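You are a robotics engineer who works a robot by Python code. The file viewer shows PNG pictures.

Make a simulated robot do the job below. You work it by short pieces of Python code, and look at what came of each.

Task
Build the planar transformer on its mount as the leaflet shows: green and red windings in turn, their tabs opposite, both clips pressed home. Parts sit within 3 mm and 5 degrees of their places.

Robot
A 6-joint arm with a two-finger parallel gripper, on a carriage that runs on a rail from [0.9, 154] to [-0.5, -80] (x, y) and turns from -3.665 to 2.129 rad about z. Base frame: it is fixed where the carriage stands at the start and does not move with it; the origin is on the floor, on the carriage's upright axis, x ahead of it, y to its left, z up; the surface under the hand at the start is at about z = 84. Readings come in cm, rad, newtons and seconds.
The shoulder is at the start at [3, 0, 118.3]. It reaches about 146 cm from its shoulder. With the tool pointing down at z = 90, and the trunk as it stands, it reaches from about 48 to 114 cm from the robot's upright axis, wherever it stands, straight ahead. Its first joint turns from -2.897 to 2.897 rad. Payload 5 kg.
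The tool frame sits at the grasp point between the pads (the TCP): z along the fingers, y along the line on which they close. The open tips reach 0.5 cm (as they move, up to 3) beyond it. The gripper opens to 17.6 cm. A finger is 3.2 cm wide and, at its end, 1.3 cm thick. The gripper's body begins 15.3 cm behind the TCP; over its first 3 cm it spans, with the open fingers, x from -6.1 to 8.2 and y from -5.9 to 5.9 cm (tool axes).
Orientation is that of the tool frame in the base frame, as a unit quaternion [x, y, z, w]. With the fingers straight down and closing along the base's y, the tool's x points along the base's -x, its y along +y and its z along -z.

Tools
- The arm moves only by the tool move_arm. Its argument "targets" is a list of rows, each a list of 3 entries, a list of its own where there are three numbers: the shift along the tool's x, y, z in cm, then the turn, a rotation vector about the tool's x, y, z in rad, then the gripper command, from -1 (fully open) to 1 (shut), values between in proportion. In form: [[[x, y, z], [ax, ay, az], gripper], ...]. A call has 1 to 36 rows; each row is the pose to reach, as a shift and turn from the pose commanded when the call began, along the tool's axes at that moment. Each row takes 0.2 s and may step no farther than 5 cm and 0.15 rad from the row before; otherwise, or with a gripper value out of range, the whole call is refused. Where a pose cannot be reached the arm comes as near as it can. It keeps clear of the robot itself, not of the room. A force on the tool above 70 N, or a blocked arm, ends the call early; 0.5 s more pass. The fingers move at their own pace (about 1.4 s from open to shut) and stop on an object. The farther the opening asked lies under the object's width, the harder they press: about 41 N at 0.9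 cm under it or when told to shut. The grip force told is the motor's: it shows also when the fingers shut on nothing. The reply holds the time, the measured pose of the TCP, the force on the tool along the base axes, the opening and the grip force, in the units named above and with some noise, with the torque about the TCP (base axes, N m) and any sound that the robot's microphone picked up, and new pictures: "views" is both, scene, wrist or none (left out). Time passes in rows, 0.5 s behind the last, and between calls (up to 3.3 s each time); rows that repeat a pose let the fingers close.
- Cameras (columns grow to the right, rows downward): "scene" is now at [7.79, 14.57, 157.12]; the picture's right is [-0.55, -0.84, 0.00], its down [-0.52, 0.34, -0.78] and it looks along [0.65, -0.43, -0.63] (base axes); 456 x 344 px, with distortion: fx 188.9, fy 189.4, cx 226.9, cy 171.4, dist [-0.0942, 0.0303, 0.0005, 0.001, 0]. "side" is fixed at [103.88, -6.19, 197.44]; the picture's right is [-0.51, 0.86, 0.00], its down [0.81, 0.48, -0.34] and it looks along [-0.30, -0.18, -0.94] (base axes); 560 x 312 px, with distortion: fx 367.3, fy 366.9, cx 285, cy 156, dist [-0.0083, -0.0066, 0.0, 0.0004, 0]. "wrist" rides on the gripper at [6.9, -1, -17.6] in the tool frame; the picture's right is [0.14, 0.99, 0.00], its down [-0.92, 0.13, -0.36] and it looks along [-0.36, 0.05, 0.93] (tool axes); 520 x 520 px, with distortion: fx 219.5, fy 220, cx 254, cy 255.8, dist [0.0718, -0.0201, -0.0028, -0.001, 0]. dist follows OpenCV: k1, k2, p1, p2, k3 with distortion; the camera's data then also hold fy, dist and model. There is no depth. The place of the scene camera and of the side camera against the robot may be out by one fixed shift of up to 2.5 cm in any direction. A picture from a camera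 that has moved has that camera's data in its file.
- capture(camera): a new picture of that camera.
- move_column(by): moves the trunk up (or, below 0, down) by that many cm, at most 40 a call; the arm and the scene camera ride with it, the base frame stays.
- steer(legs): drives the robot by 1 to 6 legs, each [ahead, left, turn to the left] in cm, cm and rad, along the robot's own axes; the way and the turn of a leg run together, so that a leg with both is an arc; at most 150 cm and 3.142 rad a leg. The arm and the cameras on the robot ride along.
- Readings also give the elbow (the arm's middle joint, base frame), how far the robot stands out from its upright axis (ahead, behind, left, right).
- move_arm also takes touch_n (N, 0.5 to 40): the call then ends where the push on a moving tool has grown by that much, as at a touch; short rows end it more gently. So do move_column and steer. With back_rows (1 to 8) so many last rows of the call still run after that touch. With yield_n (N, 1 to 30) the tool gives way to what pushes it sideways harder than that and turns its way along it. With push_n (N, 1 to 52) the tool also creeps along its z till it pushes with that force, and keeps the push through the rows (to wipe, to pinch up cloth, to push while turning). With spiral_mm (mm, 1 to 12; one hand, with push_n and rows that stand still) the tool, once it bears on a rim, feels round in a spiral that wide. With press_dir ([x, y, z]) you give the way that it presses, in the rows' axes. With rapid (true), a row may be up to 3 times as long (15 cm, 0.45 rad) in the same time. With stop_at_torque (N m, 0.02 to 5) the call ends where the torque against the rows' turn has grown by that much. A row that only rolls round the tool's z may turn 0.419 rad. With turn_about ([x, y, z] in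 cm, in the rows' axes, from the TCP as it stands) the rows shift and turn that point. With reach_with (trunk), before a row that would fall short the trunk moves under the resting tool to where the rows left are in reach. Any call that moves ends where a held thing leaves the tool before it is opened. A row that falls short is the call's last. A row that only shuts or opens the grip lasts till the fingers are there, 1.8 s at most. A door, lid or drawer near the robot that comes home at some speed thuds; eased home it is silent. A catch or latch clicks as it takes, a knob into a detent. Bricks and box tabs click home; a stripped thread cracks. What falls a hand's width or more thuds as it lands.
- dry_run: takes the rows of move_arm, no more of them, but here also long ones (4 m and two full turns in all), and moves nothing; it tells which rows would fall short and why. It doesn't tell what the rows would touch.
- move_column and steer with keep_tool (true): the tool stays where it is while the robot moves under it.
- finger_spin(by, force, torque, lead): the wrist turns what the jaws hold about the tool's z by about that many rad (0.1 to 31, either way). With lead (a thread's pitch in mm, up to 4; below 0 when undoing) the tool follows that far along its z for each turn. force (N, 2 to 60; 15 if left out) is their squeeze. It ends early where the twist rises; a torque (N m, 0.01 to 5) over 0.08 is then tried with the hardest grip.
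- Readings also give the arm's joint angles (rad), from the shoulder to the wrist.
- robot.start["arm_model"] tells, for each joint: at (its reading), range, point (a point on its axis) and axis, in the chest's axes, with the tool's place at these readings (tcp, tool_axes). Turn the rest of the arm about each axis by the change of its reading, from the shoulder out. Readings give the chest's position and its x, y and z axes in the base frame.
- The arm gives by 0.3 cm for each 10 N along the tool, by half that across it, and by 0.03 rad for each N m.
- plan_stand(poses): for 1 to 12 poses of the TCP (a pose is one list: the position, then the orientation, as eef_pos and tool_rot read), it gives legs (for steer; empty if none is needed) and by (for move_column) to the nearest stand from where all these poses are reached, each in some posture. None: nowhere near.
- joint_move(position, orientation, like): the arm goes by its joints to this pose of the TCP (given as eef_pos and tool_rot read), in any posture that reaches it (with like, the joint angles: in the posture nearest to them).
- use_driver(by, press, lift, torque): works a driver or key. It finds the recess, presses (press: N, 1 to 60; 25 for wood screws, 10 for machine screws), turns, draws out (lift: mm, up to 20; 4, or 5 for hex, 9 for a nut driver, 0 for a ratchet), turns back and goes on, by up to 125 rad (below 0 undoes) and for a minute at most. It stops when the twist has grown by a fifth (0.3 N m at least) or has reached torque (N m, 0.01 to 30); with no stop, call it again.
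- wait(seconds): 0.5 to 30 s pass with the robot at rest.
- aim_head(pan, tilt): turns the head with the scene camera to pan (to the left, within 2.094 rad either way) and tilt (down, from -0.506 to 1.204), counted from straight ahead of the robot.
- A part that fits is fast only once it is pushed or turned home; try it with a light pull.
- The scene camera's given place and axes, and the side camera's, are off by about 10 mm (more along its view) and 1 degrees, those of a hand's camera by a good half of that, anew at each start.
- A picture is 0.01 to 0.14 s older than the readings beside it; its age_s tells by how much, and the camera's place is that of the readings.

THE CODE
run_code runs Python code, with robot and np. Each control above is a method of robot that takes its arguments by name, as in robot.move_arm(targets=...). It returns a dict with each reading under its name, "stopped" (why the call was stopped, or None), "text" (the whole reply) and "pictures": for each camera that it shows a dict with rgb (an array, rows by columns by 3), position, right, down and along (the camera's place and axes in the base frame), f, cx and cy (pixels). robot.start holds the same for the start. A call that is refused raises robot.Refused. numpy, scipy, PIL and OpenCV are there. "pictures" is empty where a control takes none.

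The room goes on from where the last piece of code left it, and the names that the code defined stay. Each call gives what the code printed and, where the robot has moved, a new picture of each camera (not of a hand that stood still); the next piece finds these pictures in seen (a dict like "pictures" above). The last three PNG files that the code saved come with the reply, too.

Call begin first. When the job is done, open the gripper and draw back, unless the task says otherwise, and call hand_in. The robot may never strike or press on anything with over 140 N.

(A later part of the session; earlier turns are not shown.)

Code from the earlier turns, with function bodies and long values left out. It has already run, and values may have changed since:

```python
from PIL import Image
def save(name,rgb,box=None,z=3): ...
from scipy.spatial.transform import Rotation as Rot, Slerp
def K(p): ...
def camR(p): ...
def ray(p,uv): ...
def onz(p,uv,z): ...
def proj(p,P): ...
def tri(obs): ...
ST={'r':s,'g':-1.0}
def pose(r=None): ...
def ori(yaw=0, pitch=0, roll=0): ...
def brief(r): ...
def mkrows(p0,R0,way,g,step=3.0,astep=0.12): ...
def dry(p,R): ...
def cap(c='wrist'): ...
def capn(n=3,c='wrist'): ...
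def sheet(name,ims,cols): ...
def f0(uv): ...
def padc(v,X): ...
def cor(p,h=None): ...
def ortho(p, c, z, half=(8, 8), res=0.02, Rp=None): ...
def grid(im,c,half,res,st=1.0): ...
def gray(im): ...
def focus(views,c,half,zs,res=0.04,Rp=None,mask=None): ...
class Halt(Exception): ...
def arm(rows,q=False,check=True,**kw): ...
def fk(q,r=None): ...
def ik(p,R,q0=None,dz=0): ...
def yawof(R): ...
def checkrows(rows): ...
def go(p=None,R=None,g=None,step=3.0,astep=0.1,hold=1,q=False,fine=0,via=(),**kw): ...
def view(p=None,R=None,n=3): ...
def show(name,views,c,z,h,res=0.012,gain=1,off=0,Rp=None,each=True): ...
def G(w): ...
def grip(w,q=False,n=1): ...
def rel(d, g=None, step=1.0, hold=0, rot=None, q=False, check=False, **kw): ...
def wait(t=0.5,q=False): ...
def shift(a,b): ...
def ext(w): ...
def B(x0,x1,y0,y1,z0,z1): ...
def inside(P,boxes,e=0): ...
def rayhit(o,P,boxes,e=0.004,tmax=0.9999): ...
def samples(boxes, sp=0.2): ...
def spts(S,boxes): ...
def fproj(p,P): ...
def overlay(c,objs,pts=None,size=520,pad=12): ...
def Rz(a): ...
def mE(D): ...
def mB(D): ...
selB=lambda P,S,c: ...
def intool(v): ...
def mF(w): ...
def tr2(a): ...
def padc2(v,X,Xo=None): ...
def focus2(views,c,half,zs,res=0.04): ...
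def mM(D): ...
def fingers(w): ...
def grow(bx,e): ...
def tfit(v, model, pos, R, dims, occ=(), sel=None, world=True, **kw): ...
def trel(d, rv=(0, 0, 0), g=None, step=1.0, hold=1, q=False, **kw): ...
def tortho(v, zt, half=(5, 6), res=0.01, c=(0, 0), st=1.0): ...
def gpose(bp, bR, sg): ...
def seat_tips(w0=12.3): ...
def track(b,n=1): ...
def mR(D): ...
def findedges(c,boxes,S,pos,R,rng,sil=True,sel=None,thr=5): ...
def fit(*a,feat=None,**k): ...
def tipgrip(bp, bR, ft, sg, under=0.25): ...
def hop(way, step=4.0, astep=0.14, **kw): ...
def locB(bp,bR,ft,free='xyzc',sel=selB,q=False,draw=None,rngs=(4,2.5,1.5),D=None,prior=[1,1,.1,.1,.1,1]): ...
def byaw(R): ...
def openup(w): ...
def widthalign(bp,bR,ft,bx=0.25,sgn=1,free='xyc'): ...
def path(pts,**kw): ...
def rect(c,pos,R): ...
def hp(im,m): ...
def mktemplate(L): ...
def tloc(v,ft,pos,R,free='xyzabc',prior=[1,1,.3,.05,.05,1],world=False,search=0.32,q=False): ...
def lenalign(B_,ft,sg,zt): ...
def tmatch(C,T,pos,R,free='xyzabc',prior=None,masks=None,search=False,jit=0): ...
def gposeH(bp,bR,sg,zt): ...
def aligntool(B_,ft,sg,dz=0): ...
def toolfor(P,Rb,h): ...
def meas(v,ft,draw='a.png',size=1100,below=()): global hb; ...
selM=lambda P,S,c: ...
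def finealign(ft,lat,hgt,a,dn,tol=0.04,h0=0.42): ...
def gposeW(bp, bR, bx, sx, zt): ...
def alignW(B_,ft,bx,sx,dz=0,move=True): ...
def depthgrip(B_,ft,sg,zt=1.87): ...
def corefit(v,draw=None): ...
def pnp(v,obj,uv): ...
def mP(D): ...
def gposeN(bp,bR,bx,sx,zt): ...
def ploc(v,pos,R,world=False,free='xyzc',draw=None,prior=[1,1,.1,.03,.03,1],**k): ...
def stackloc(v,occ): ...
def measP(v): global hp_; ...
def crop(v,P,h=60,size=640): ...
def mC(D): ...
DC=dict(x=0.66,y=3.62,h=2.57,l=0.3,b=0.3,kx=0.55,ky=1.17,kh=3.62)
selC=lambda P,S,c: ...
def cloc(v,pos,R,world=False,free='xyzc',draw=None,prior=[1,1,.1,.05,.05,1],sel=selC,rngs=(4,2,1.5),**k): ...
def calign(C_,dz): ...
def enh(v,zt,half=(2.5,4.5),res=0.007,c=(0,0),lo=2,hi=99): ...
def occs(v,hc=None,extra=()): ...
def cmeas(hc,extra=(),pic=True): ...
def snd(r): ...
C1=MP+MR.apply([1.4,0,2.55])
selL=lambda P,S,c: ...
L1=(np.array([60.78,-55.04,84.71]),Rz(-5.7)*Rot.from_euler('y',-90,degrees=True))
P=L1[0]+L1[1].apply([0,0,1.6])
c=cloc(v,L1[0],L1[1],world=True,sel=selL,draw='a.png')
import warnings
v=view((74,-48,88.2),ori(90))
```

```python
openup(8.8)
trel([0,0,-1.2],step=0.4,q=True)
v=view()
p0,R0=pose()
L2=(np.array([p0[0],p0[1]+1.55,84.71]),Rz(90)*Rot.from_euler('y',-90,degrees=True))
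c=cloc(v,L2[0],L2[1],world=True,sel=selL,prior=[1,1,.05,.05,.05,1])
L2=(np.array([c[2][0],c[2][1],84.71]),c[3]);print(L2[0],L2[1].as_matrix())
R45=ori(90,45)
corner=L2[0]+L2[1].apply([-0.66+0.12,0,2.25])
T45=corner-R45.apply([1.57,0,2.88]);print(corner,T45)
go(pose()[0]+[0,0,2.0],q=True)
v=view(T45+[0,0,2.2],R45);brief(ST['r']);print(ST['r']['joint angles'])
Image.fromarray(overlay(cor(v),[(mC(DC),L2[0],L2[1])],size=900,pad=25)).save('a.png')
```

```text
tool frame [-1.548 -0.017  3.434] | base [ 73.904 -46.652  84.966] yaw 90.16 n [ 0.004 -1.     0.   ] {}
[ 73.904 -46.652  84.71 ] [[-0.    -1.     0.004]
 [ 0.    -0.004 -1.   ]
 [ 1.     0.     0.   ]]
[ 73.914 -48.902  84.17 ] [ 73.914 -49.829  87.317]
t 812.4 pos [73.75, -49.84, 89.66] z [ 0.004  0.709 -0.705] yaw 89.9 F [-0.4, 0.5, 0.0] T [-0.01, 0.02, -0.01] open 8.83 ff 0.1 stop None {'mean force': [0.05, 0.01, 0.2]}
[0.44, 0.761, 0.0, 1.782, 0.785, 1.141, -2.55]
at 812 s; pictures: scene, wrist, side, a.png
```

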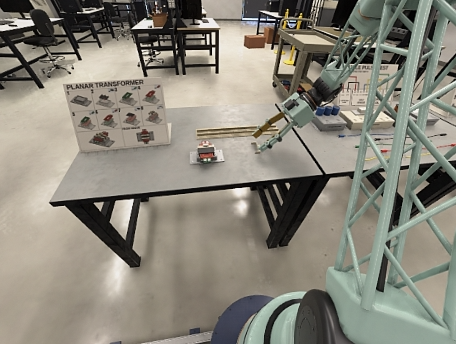

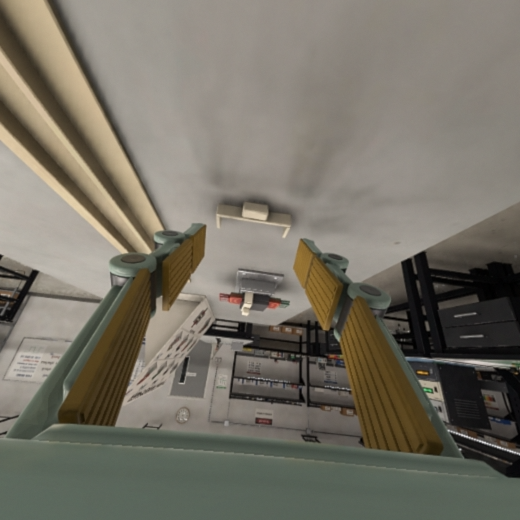

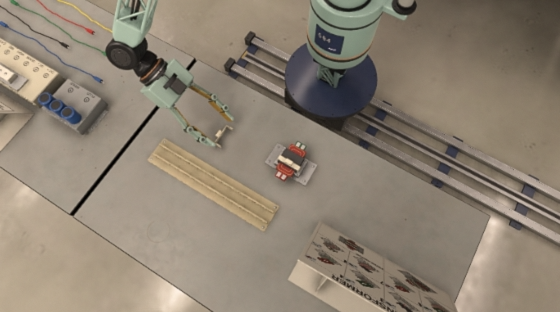

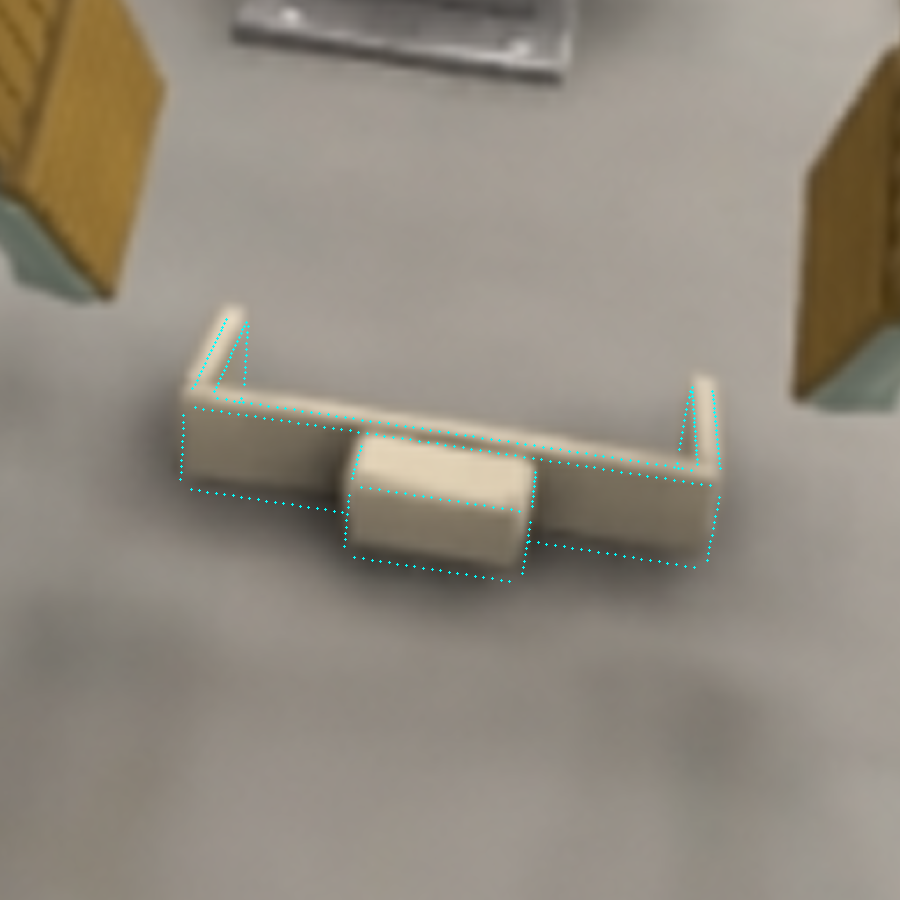

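```python
openup(8.1)
p0,R0=pose()
r=rel([0.05,-0.08,-1.5],step=0.4,q=True)
r=rel([0,0,-1.3],step=0.1,touch_n=2)
r=rel([0,0,0.12],step=0.1,hold=2,q=True)
v=view();brief(ST['r'])
c=cloc(v,L2[0],L2[1],world=True,sel=lambda P,S,c:(P[:,0]>0.4)|(P[:,2]>2.5),free='xyz',prior=[.3,.3,.3,.05,.05,1],draw='a.png')
for s in(1,-1): print('pad corner in clip',c[1].inv().apply(np.array([s*1.57,0,2.88])-c[0]))
Image.fromarray(crop(v,L2[0]+[0,-2,0],h=70,size=1000).astype(np.uint8)).save('b.png')
```

```text
t 817.3 pos [74.05, -50.03, 87.16] z [ 0.003  0.708 -0.706] yaw 89.9 F [-0.1, 0.4, 0.2] T [0.08, 0.0, -0.01] open 8.03 ff 0.2 stop stopped in row 12: the force on the tool changed by as much as was asked; the commanded pose now lies on the row's line, as far along as the tool got {}
  ! ["stopped in row 12: the force on the tool changed by as much as was asked; the commanded pose now lies on the row's line, as far along as the tool got"]
t 818.6 pos [73.86, -49.99, 87.14] z [ 0.004  0.709 -0.705] yaw 89.9 F [0.6, -0.3, 0.8] T [0.0, 0.0, -0.02] open 8.03 ff 0.1 stop None {'mean force': [-0.05, -0.11, 0.35]}
  tool frame [-0.614 -0.211  3.498] | base [ 74.084 -47.077  85.109] yaw 90.16 n [ 0.004 -1.     0.   ] {}
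pad corner in clip [-1.114  0.219  1.977]
pad corner in clip [ 1.113  0.214 -0.237]
at 819 s; pictures: scene, wrist, side, a.png, b.png
```

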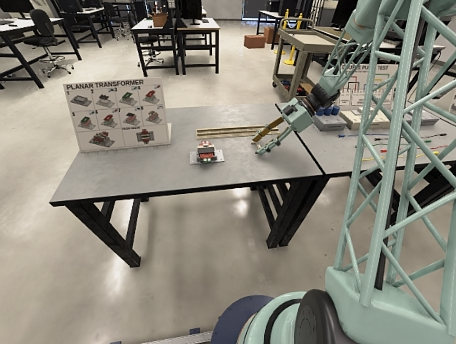

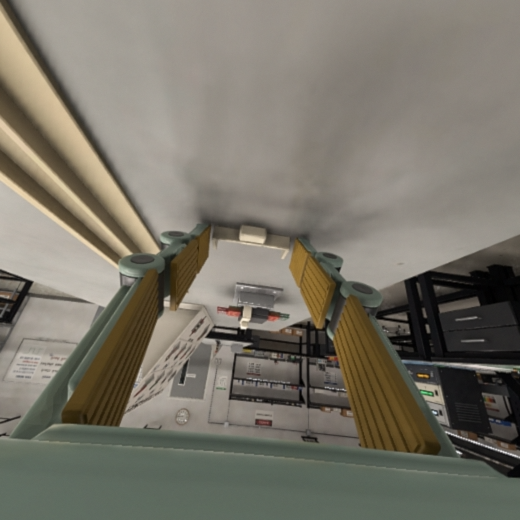

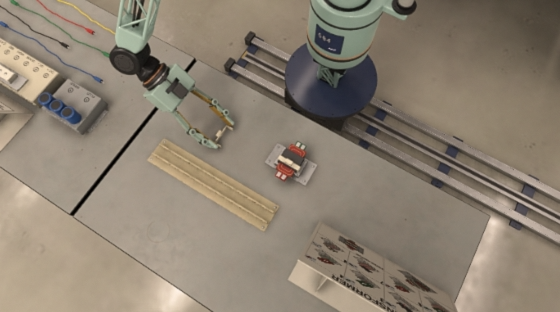

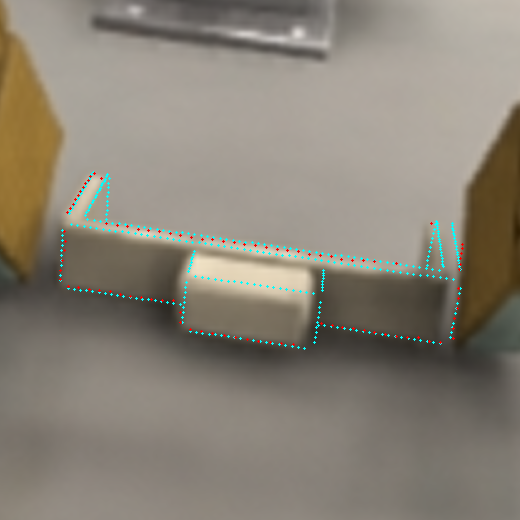

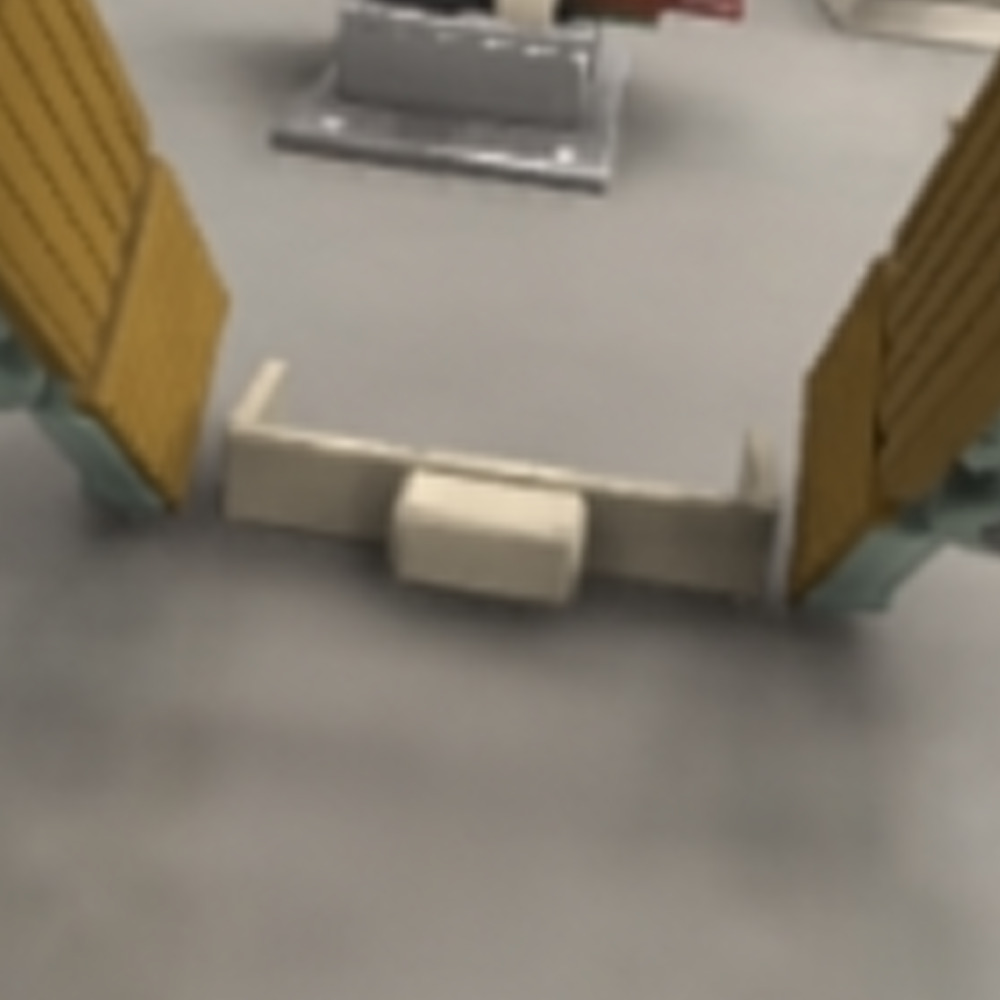

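```python
r=rel([0.1,0.12,0.07],step=0.1,hold=2,q=True)
grip(7.6,n=2,q=True);grip(6.7,n=3)
v=view();im1=crop(v,L2[0]+[0,-2,0],h=70,size=700)
r=rel([0,0,2.5],step=0.3,hold=2)
v=view();p0,R0=pose();im2=crop(v,L2[0]+[0,-2,2.5],h=70,size=700)
sheet('a.png',[im1,im2],2)
```

```text
t 821.3 pos [74.08, -49.93, 87.28] z [-0.005  0.71  -0.704] yaw 90.0 F [0.1, -0.4, -0.5] T [0.02, 0.02, 0.04] open 7.31 ff 23.4 stop None {'mean force': [0.02, 0.43, -0.03]}
  ! ['mean force: [0.02, 0.43, -0.03]']
t 824.4 pos [73.99, -49.9, 89.78] z [-0.005  0.71  -0.704] yaw 90.0 F [0.6, -0.9, 0.1] T [0.0, 0.04, 0.01] open 7.31 ff 24.0 stop None {'mean force': [-0.07, 0.13, 0.22]}
  ! ['mean force: [-0.07, 0.13, 0.22]']
at 825 s; pictures: scene, wrist, side, a.png
```

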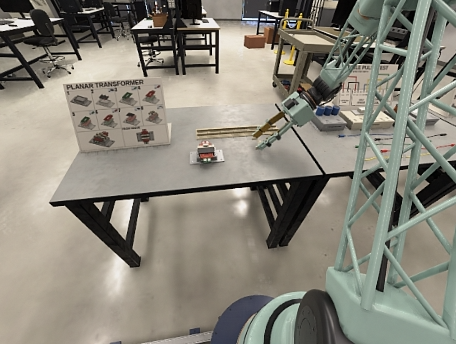

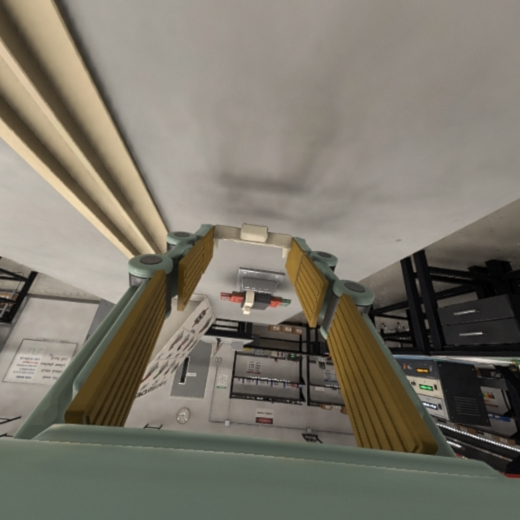

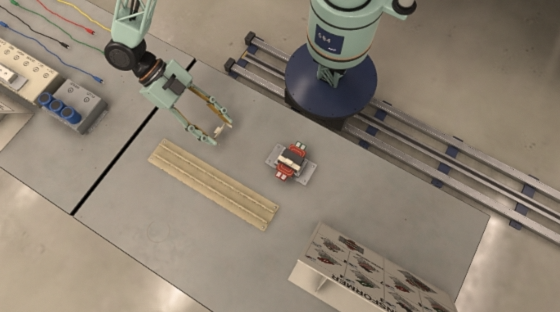

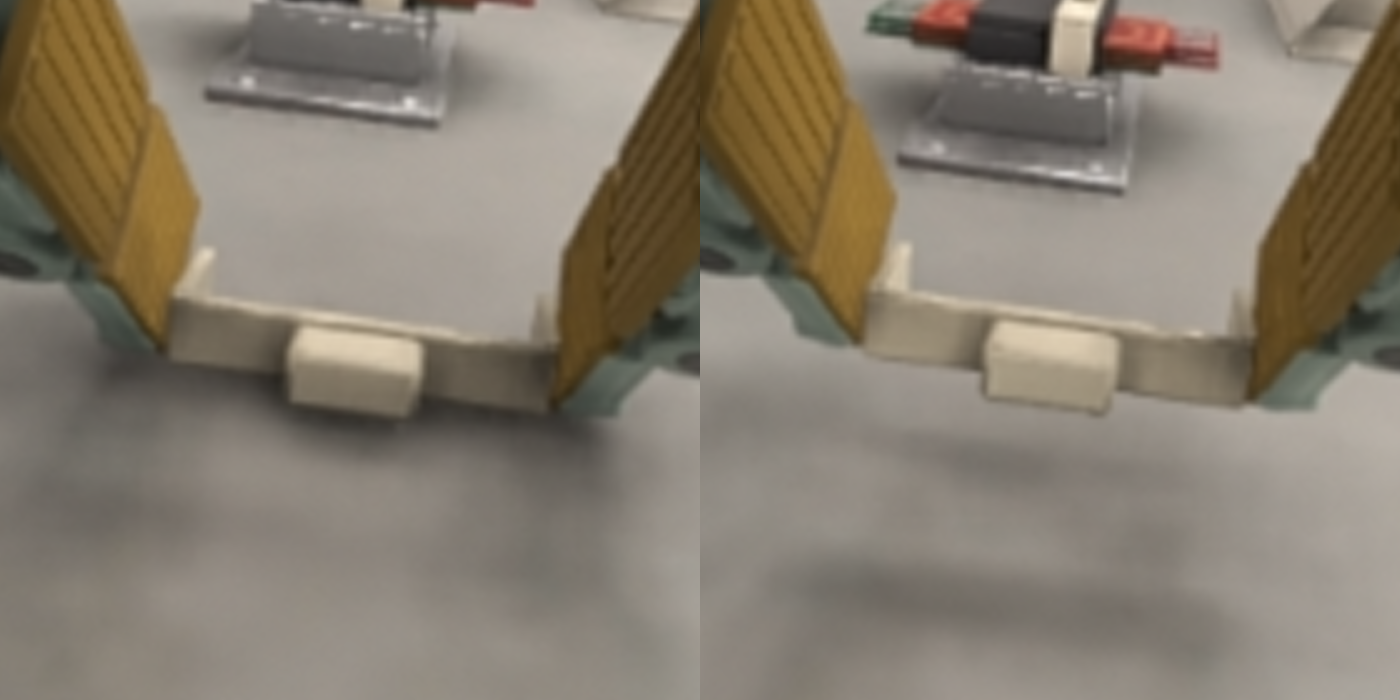

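```python
pg,Rg=np.array([74.05,-49.92,87.28]),ori(90,45.1)
HL=(Rg.inv().apply(np.array([74.05,-46.65,84.71])-pg),Rg.inv()*L2[1]);print(HL[0])
go((74,-49.5,91),ori(90,45),q=True)
go((74,-49,91),ori(90,0),astep=0.08,q=True)
go((74,-48,91),ori(90,-44.9),astep=0.08,q=True)
v=view((74,-48,88.6),ori(90,-44.9));brief(ST['r'])
p0,R0=pose();print('clip base',p0+R0.apply(HL[0]),(R0*HL[1]).as_matrix())
Image.fromarray(overlay(cor(intool(v)),[(mC(DC),HL[0],HL[1])],size=900,pad=20)).save('a.png')
```

```text
[-0.488  0.     4.13 ]
t 831.8 pos [73.93, -47.99, 88.47] z [ 0.001 -0.702 -0.712] yaw 90.3 F [-0.8, -0.3, 0.5] T [0.01, 0.0, 0.02] open 7.31 ff 24.0 stop None {'mean force': [-0.15, -0.24, -0.52]}
clip base [ 73.932 -50.543  85.187] [[-0.006 -1.     0.008]
 [ 1.    -0.006 -0.005]
 [ 0.005  0.008  1.   ]]
at 832 s; pictures: scene, wrist, side, a.png
```

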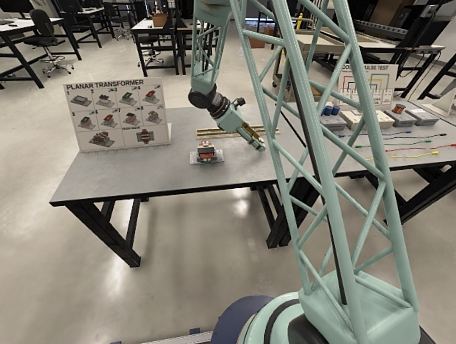

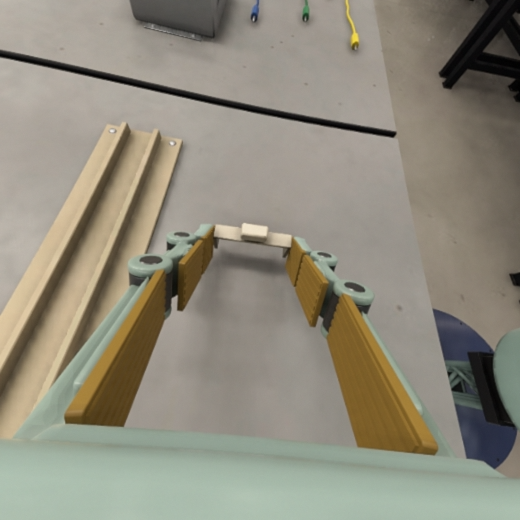

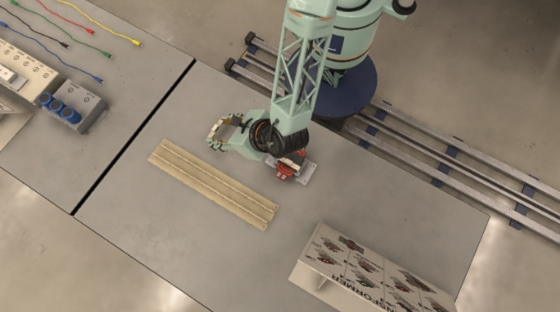

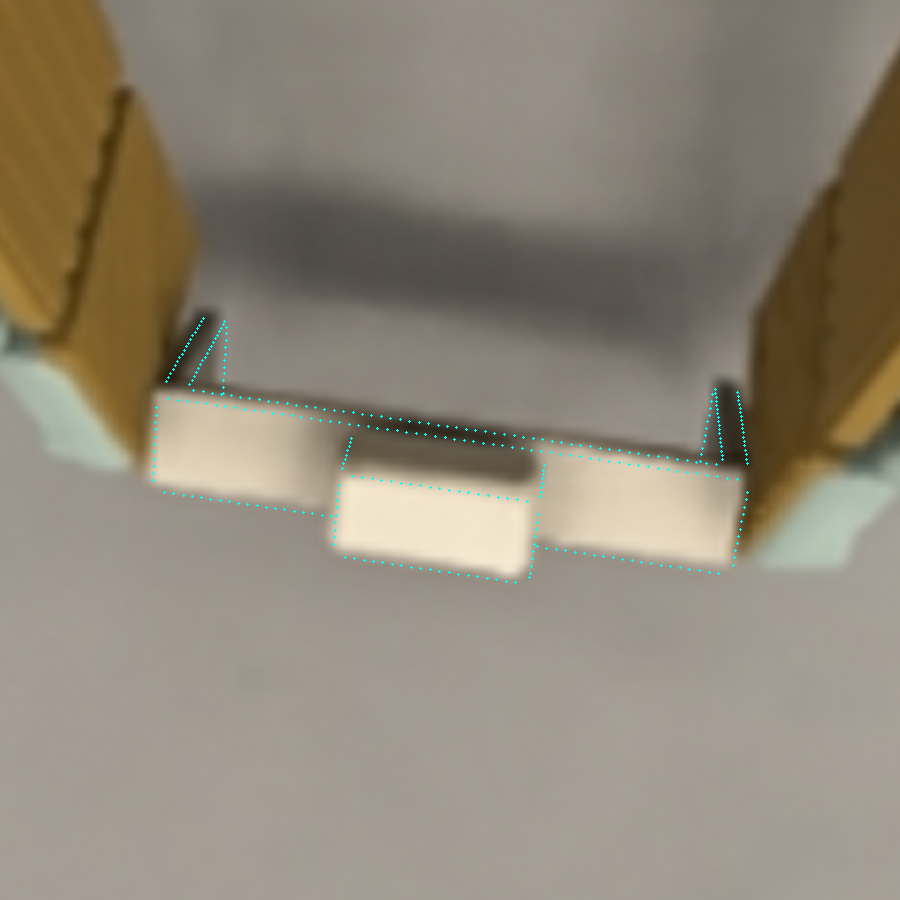

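```python
r=rel([0,0,-1.7],step=0.08,touch_n=2)
p0,R0=pose();print('clip base',p0+R0.apply(HL[0]))
r=wait(0.5)
rows=[[[0,0,0],[0,0,0],G(w)] for w in (7.1,7.3,7.5,7.7,7.9,8.2,8.5,8.8,8.8)]
r=arm(rows,check=False)
v=view();p0,R0=pose()
S2=(np.array([*(p0+R0.apply(HL[0]))[:2],84.05]),Rz(90))
Image.fromarray(overlay(cor(v),[(mC(DC),S2[0],S2[1])],size=900,pad=25)).save('a.png')
```

```text
t 836.0 pos [74.04, -48.12, 87.29] z [ 0.001 -0.702 -0.712] yaw 90.3 F [0.1, 0.7, 0.0] T [0.0, 0.0, 0.03] open 7.31 ff 23.9 stop stopped in row 19: the force on the tool changed by as much as was asked; the commanded pose now lies on the row's line, as far along as the tool got {}
  ! ["stopped in row 19: the force on the tool changed by as much as was asked; the commanded pose now lies on the row's line, as far along as the tool got"]
clip base [ 74.042 -50.673  84.007]
t 836.5 pos [74.04, -48.13, 87.29] z [ 0.001 -0.702 -0.712] yaw 90.3 F [0.0, -0.2, -0.4] T [-0.01, 0.02, 0.0] open 7.31 ff 24.0 stop None {'mean force': [0.03, 0.38, 0.28]}
t 838.9 pos [74.04, -48.13, 87.29] z [ 0.001 -0.702 -0.712] yaw 90.3 F [0.4, -0.3, 0.1] T [-0.04, -0.03, -0.02] open 8.86 ff 0.2 stop None {'mean force': [-0.1, 0.03, -0.07]}
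  ! ['mean force: [-0.1, 0.03, -0.07]']
at 839 s; pictures: scene, wrist, side, a.png
```

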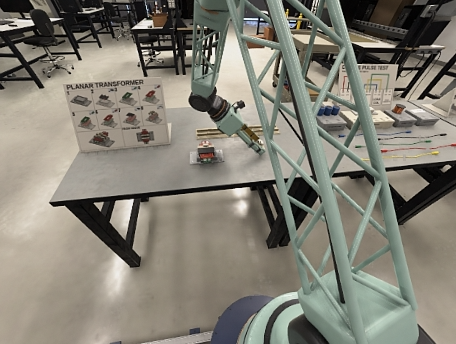

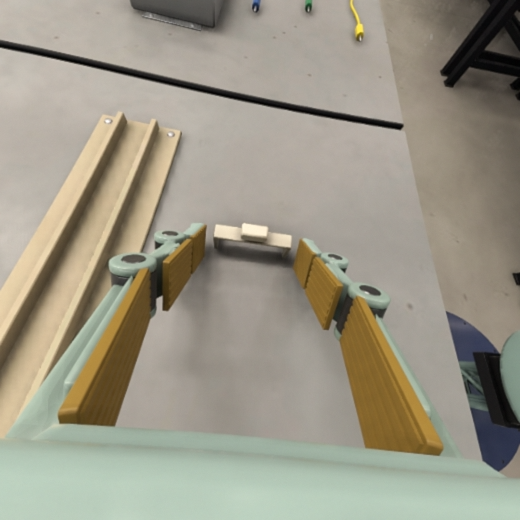

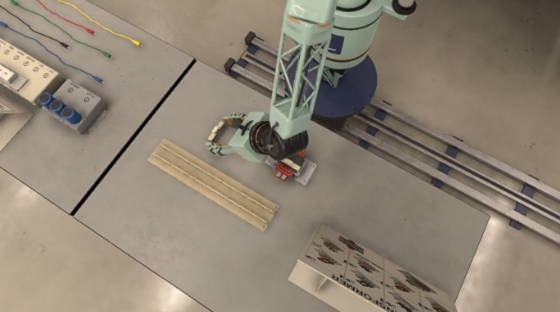

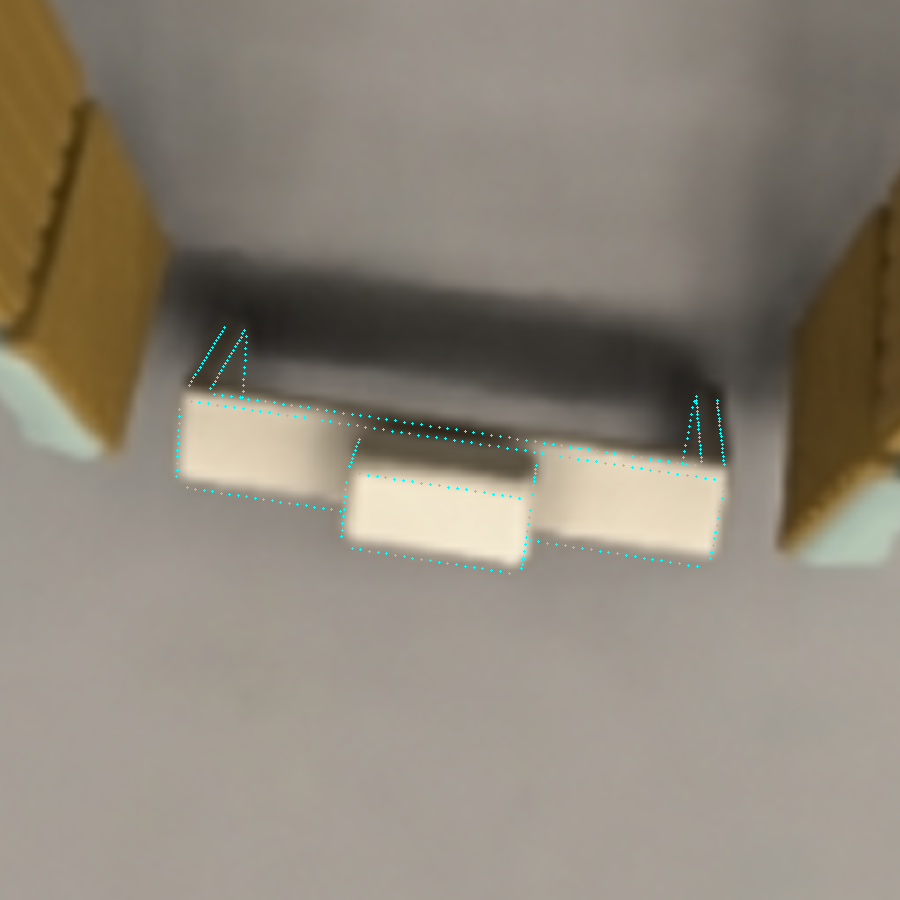

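```python
openup(9.6)
trel([0.5,0,-3],step=0.6,q=True)
go(pose()[0]+[0,0,4],q=True)
go((74.04,-49,94),ori(90,0),astep=0.08,q=True)
v=view((74.04,-50.6,92.2),ori(90));brief(ST['r'])
c=cloc(v,S2[0],S2[1],world=True,draw='a.png')
S2=(np.array([c[2][0],c[2][1],84.05]),c[3])
calign(c,0.9)
openup(3.9)
v=view();c=cloc(v,S2[0],S2[1],world=True);brief(ST['r'])
Image.fromarray(enh(v,pose()[0][2]-86.62)).save('b.png')
```

```text
t 846.8 pos [74.16, -50.51, 92.21] z [ 0.001  0.004 -1.   ] yaw 90.1 F [0.8, 0.6, 0.2] T [-0.02, 0.01, -0.01] open 9.59 ff 0.0 stop None {'mean force': [0.02, -0.5, -0.25]}
  tool frame [0.11  0.172 8.131] | base [ 74.    -50.586  84.078] yaw 90.36 n [-0.  0.  1.] {}
  tool frame [-0.069  0.089  7.223] | base [ 74.    -50.621  84.047] yaw 90.59 n [-0.  0.  1.] {}
t 849.7 pos [74.08, -50.72, 91.27] z [ 0.001  0.004 -1.   ] yaw 90.6 F [-0.9, 0.3, -0.6] T [0.01, 0.03, -0.03] open 3.95 ff 0.1 stop None {'mean force': [0.09, -0.11, 0.24]}
at 850 s; pictures: scene, wrist, side, a.png, b.png
```

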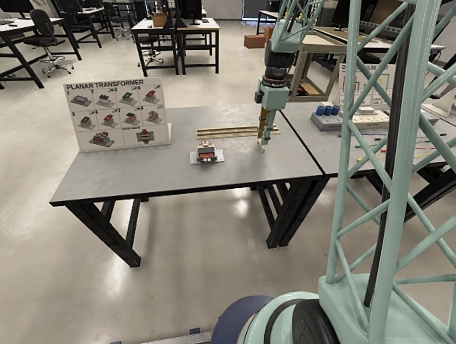

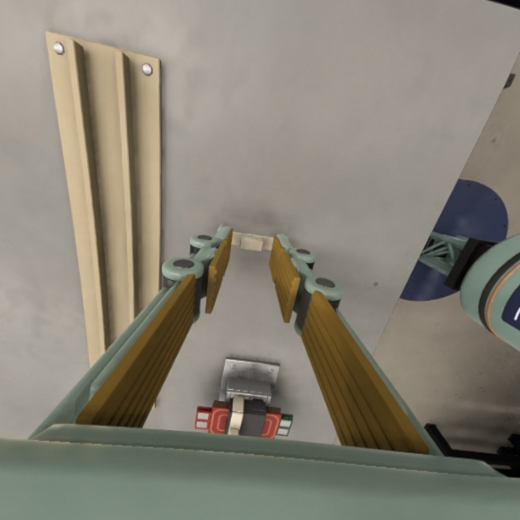

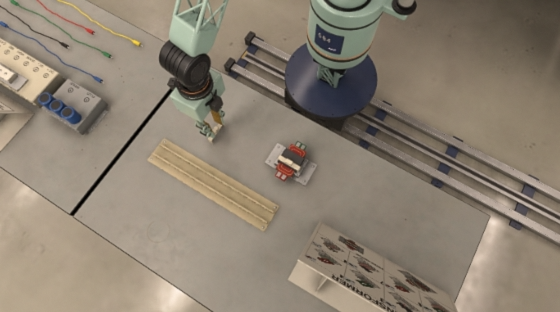

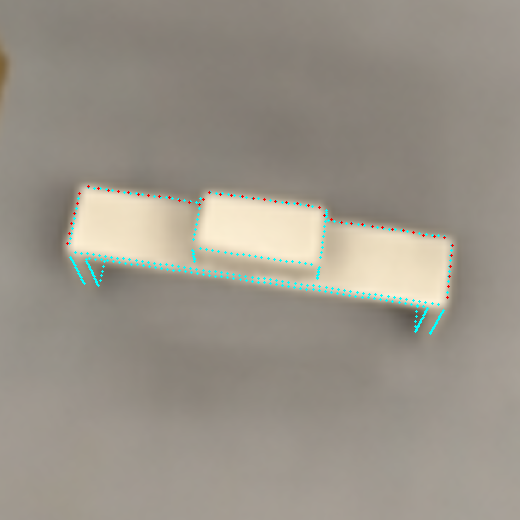

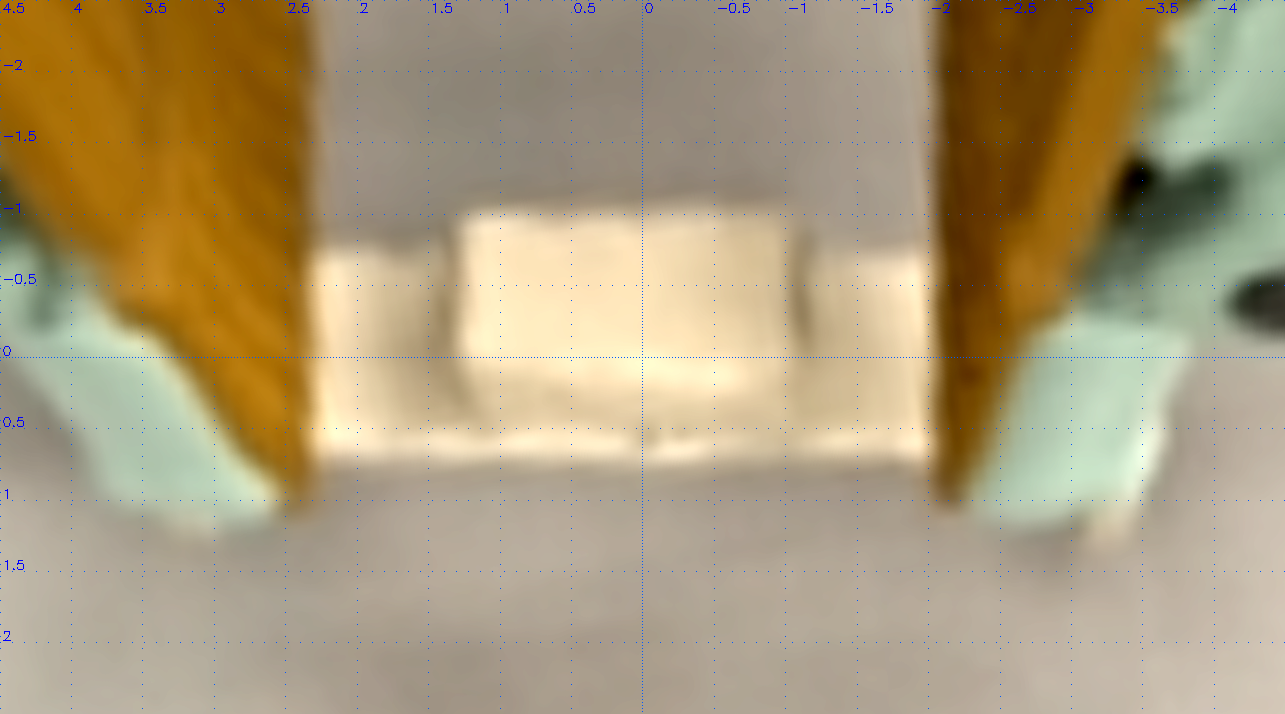

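```python
trel([-0.04,0.05,1.1],step=0.3,q=True)
r=trel([0,0,0.9],step=0.07,touch_n=2)
trel([0,0,-0.04],q=True)
v=view();im1=enh(v,2.97,res=0.009)
grip(2.7,n=2,q=True);grip(1.65,n=3)
trel([0,0,-3],step=0.5,q=True)
v=view();brief(ST['r'])
im2=enh(v,2.97,res=0.009)
sheet('a.png',[im1,im2],1)
Image.fromarray(enh(v,5.5,half=(3.5,5.5),res=0.009)).save('b.png')
```

```text
t 853.7 pos [73.99, -50.71, 89.44] z [ 0.001  0.004 -1.   ] yaw 90.6 F [0.3, 0.5, -0.9] T [-0.02, 0.04, 0.0] open 3.95 ff 0.0 stop stopped in row 11: the force on the tool changed by as much as was asked; the commanded pose now lies on the row's line, as far along as the tool got {}
  ! ["stopped in row 11: the force on the tool changed by as much as was asked; the commanded pose now lies on the row's line, as far along as the tool got"]
t 856.7 pos [74.0, -50.71, 89.44] z [ 0.001  0.004 -1.   ] yaw 90.6 F [-0.1, 0.8, 0.1] T [0.03, 0.03, 0.02] open 2.39 ff 23.7 stop None {'mean force': [-0.12, 0.15, 0.0]}
  ! ['mean force: [-0.12, 0.15, 0.0]']
t 858.9 pos [74.07, -50.81, 92.6] z [ 0.001  0.004 -1.   ] yaw 90.6 F [0.0, 0.6, 0.0] T [0.01, 0.02, 0.01] open 2.39 ff 24.2 stop None {'mean force': [0.22, -0.27, -0.05]}
at 859 s; pictures: scene, wrist, side, a.png, b.png
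```

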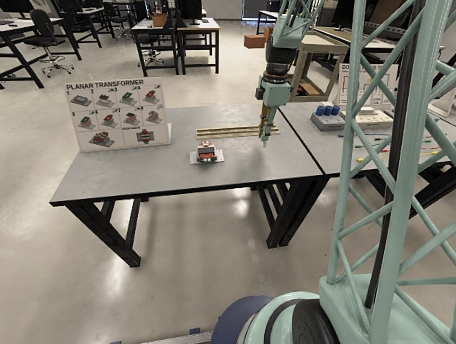

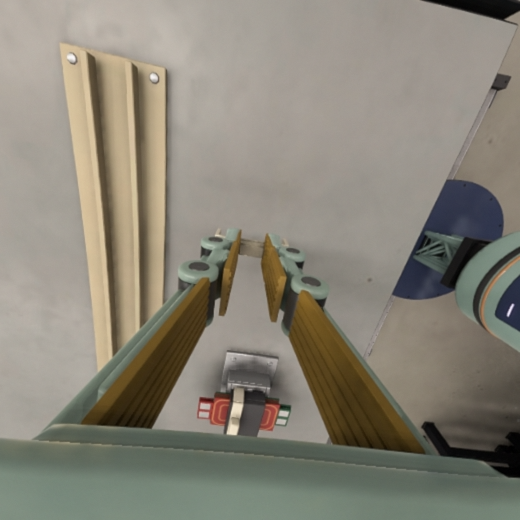

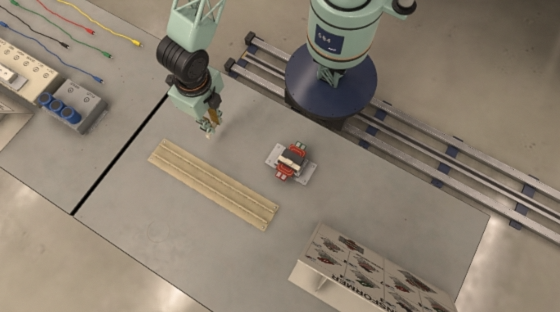

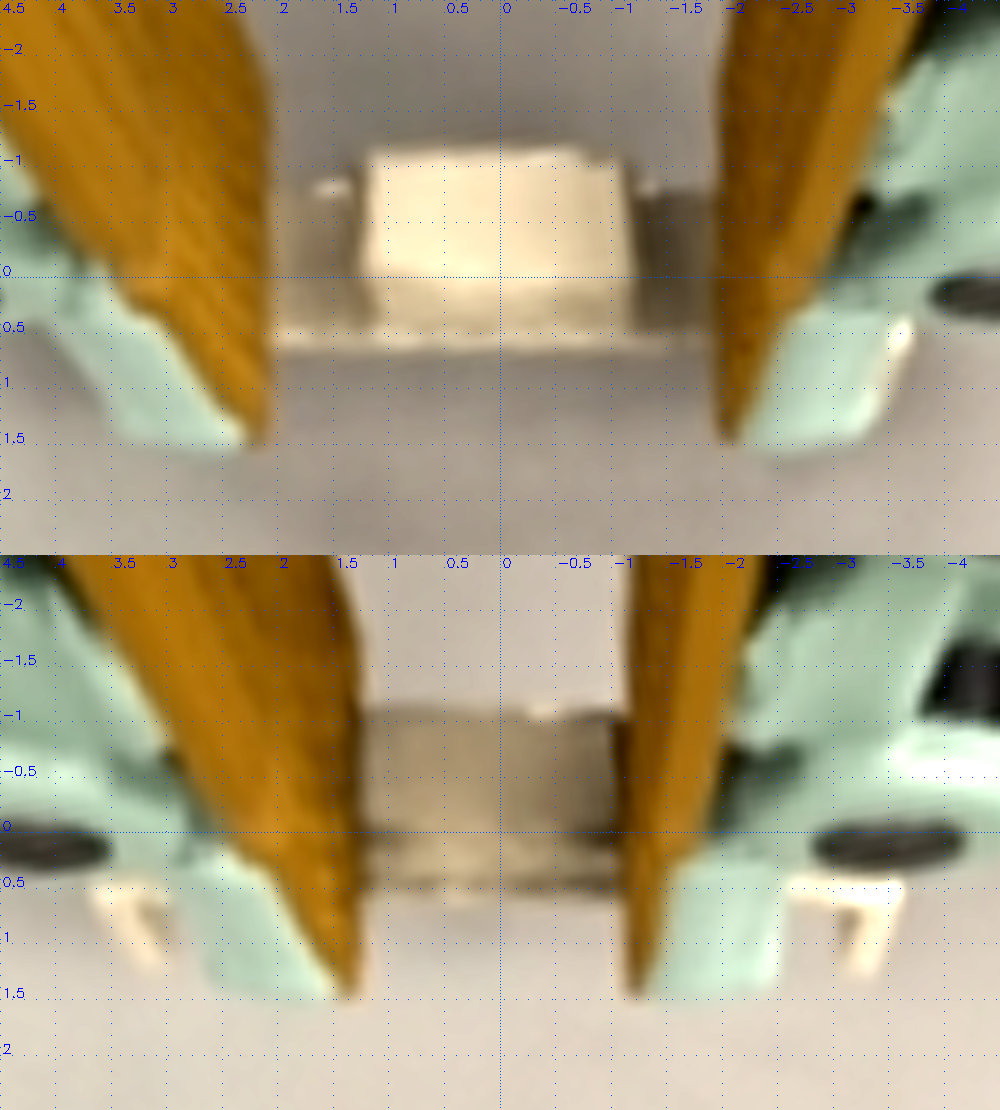

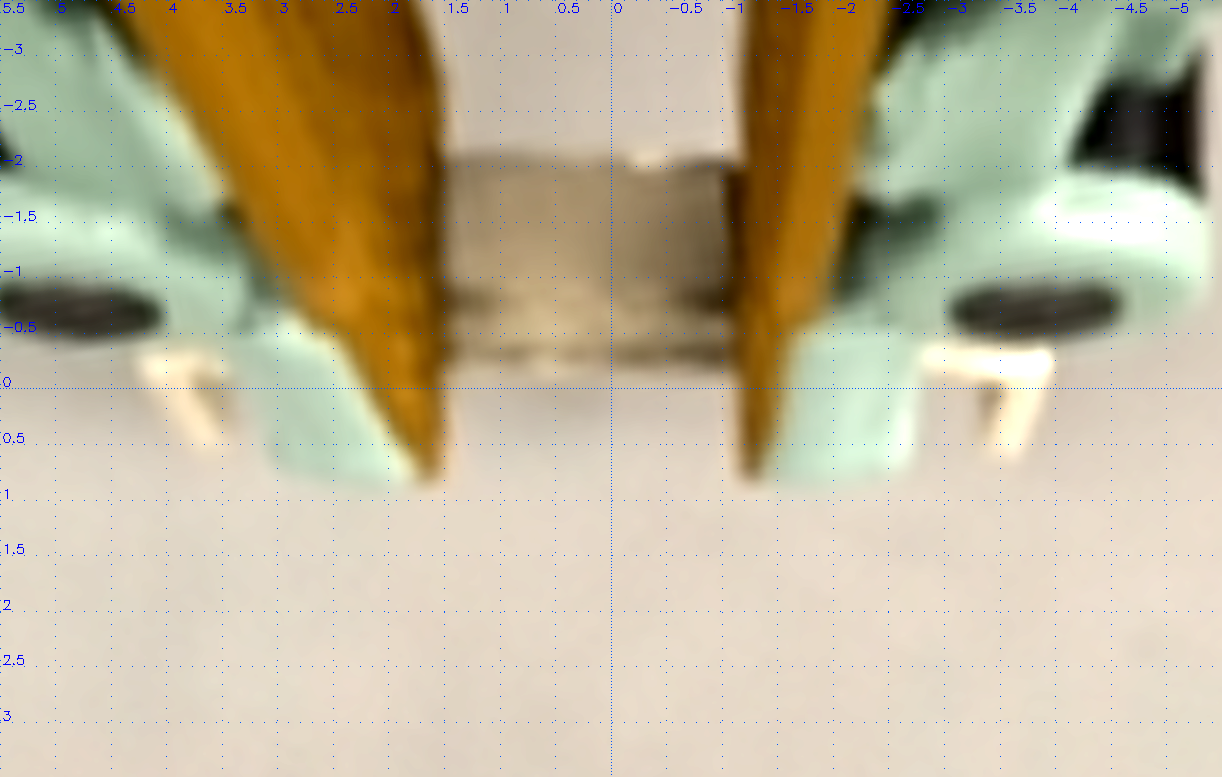

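```python
HC2=(np.array([-0.06,0.06,5.54]),Rot.from_euler('y',180,degrees=True))
go((74,-50.7,98),ori(90.5),q=True)
go((69.46,-24.45,98),ori(-0.4),step=2,astep=0.09,q=True)
go((69.42,-24.5,95.4),ori(-0.4),step=1,q=True,hold=2)
v,m,cm=cmeas(HC2,[C1]);brief(ST['r'])
```

```text
mount [-1.416  0.177 11.623] board in mount [-0.076 -0.025  4.195] -0.69 ncc [0.92]
clip in mount [-1.405 -0.09   6.073] [-0.113 -0.459 -0.605]
t 865.3 pos [69.42, -24.68, 95.69] z [ 0.008 -0.002 -1.   ] yaw -1.0 F [-0.3, 0.1, -0.1] T [0.01, 0.04, -0.05] open 2.39 ff 23.8 stop None {'mean force': [-0.11, 0.06, 0.09]}
at 865 s; pictures: scene, wrist, side, b.png
```

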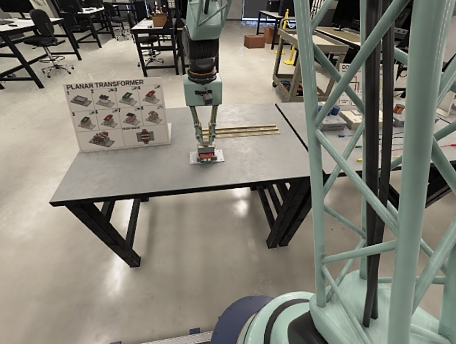

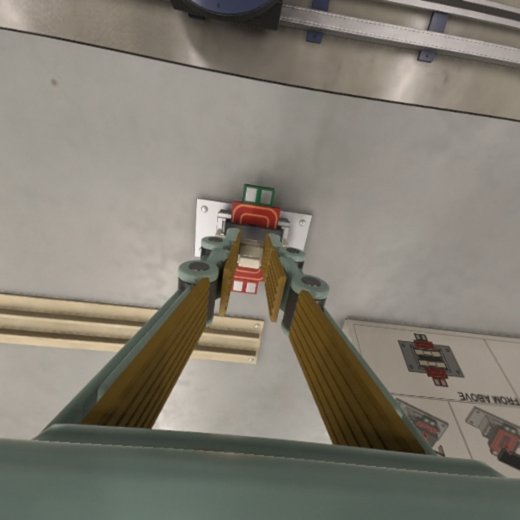

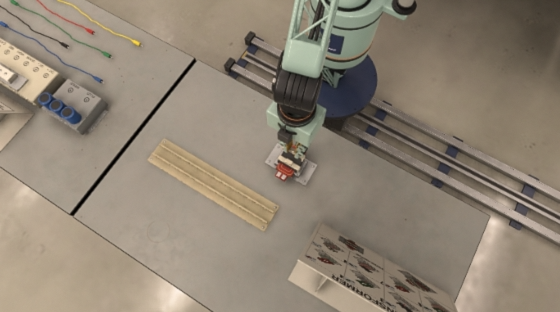

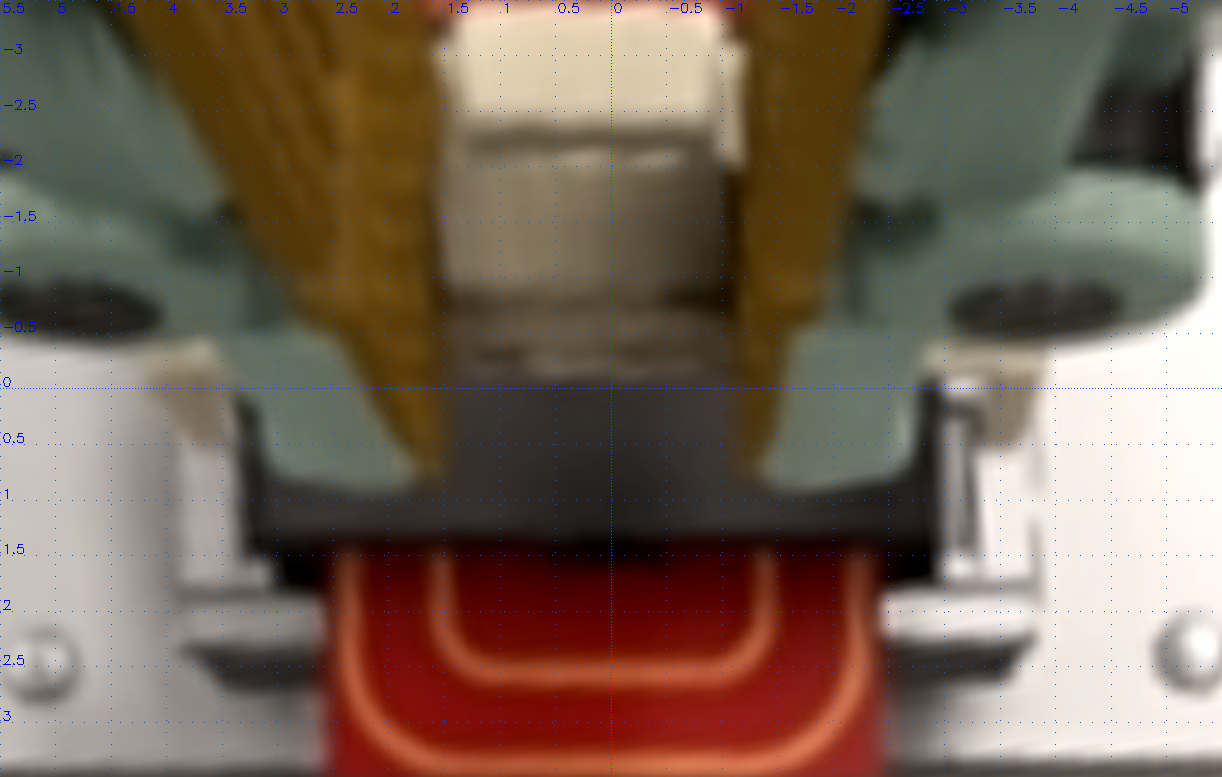

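```python
trel([-0.045,0.09,1.05],[0,0.008,-0.0105],step=0.25,q=True,hold=2)
v,m,cm=cmeas(HC2,[C1]);brief(ST['r'])
```

```text
mount [-1.512  0.16  10.529] board in mount [-0.071 -0.031  4.201] -0.39 ncc [0.93]
clip in mount [-1.452 -0.108  4.988] [ 0.115  0.001 -0.082]
t 867.3 pos [69.42, -24.54, 94.57] z [ 0.     0.002 -1.   ] yaw -0.3 F [1.0, -0.3, -0.5] T [-0.01, -0.05, -0.01] open 2.39 ff 24.3 stop None {'mean force': [0.32, 0.2, -0.37]}
at 867 s; pictures: scene, wrist, side, b.png
```

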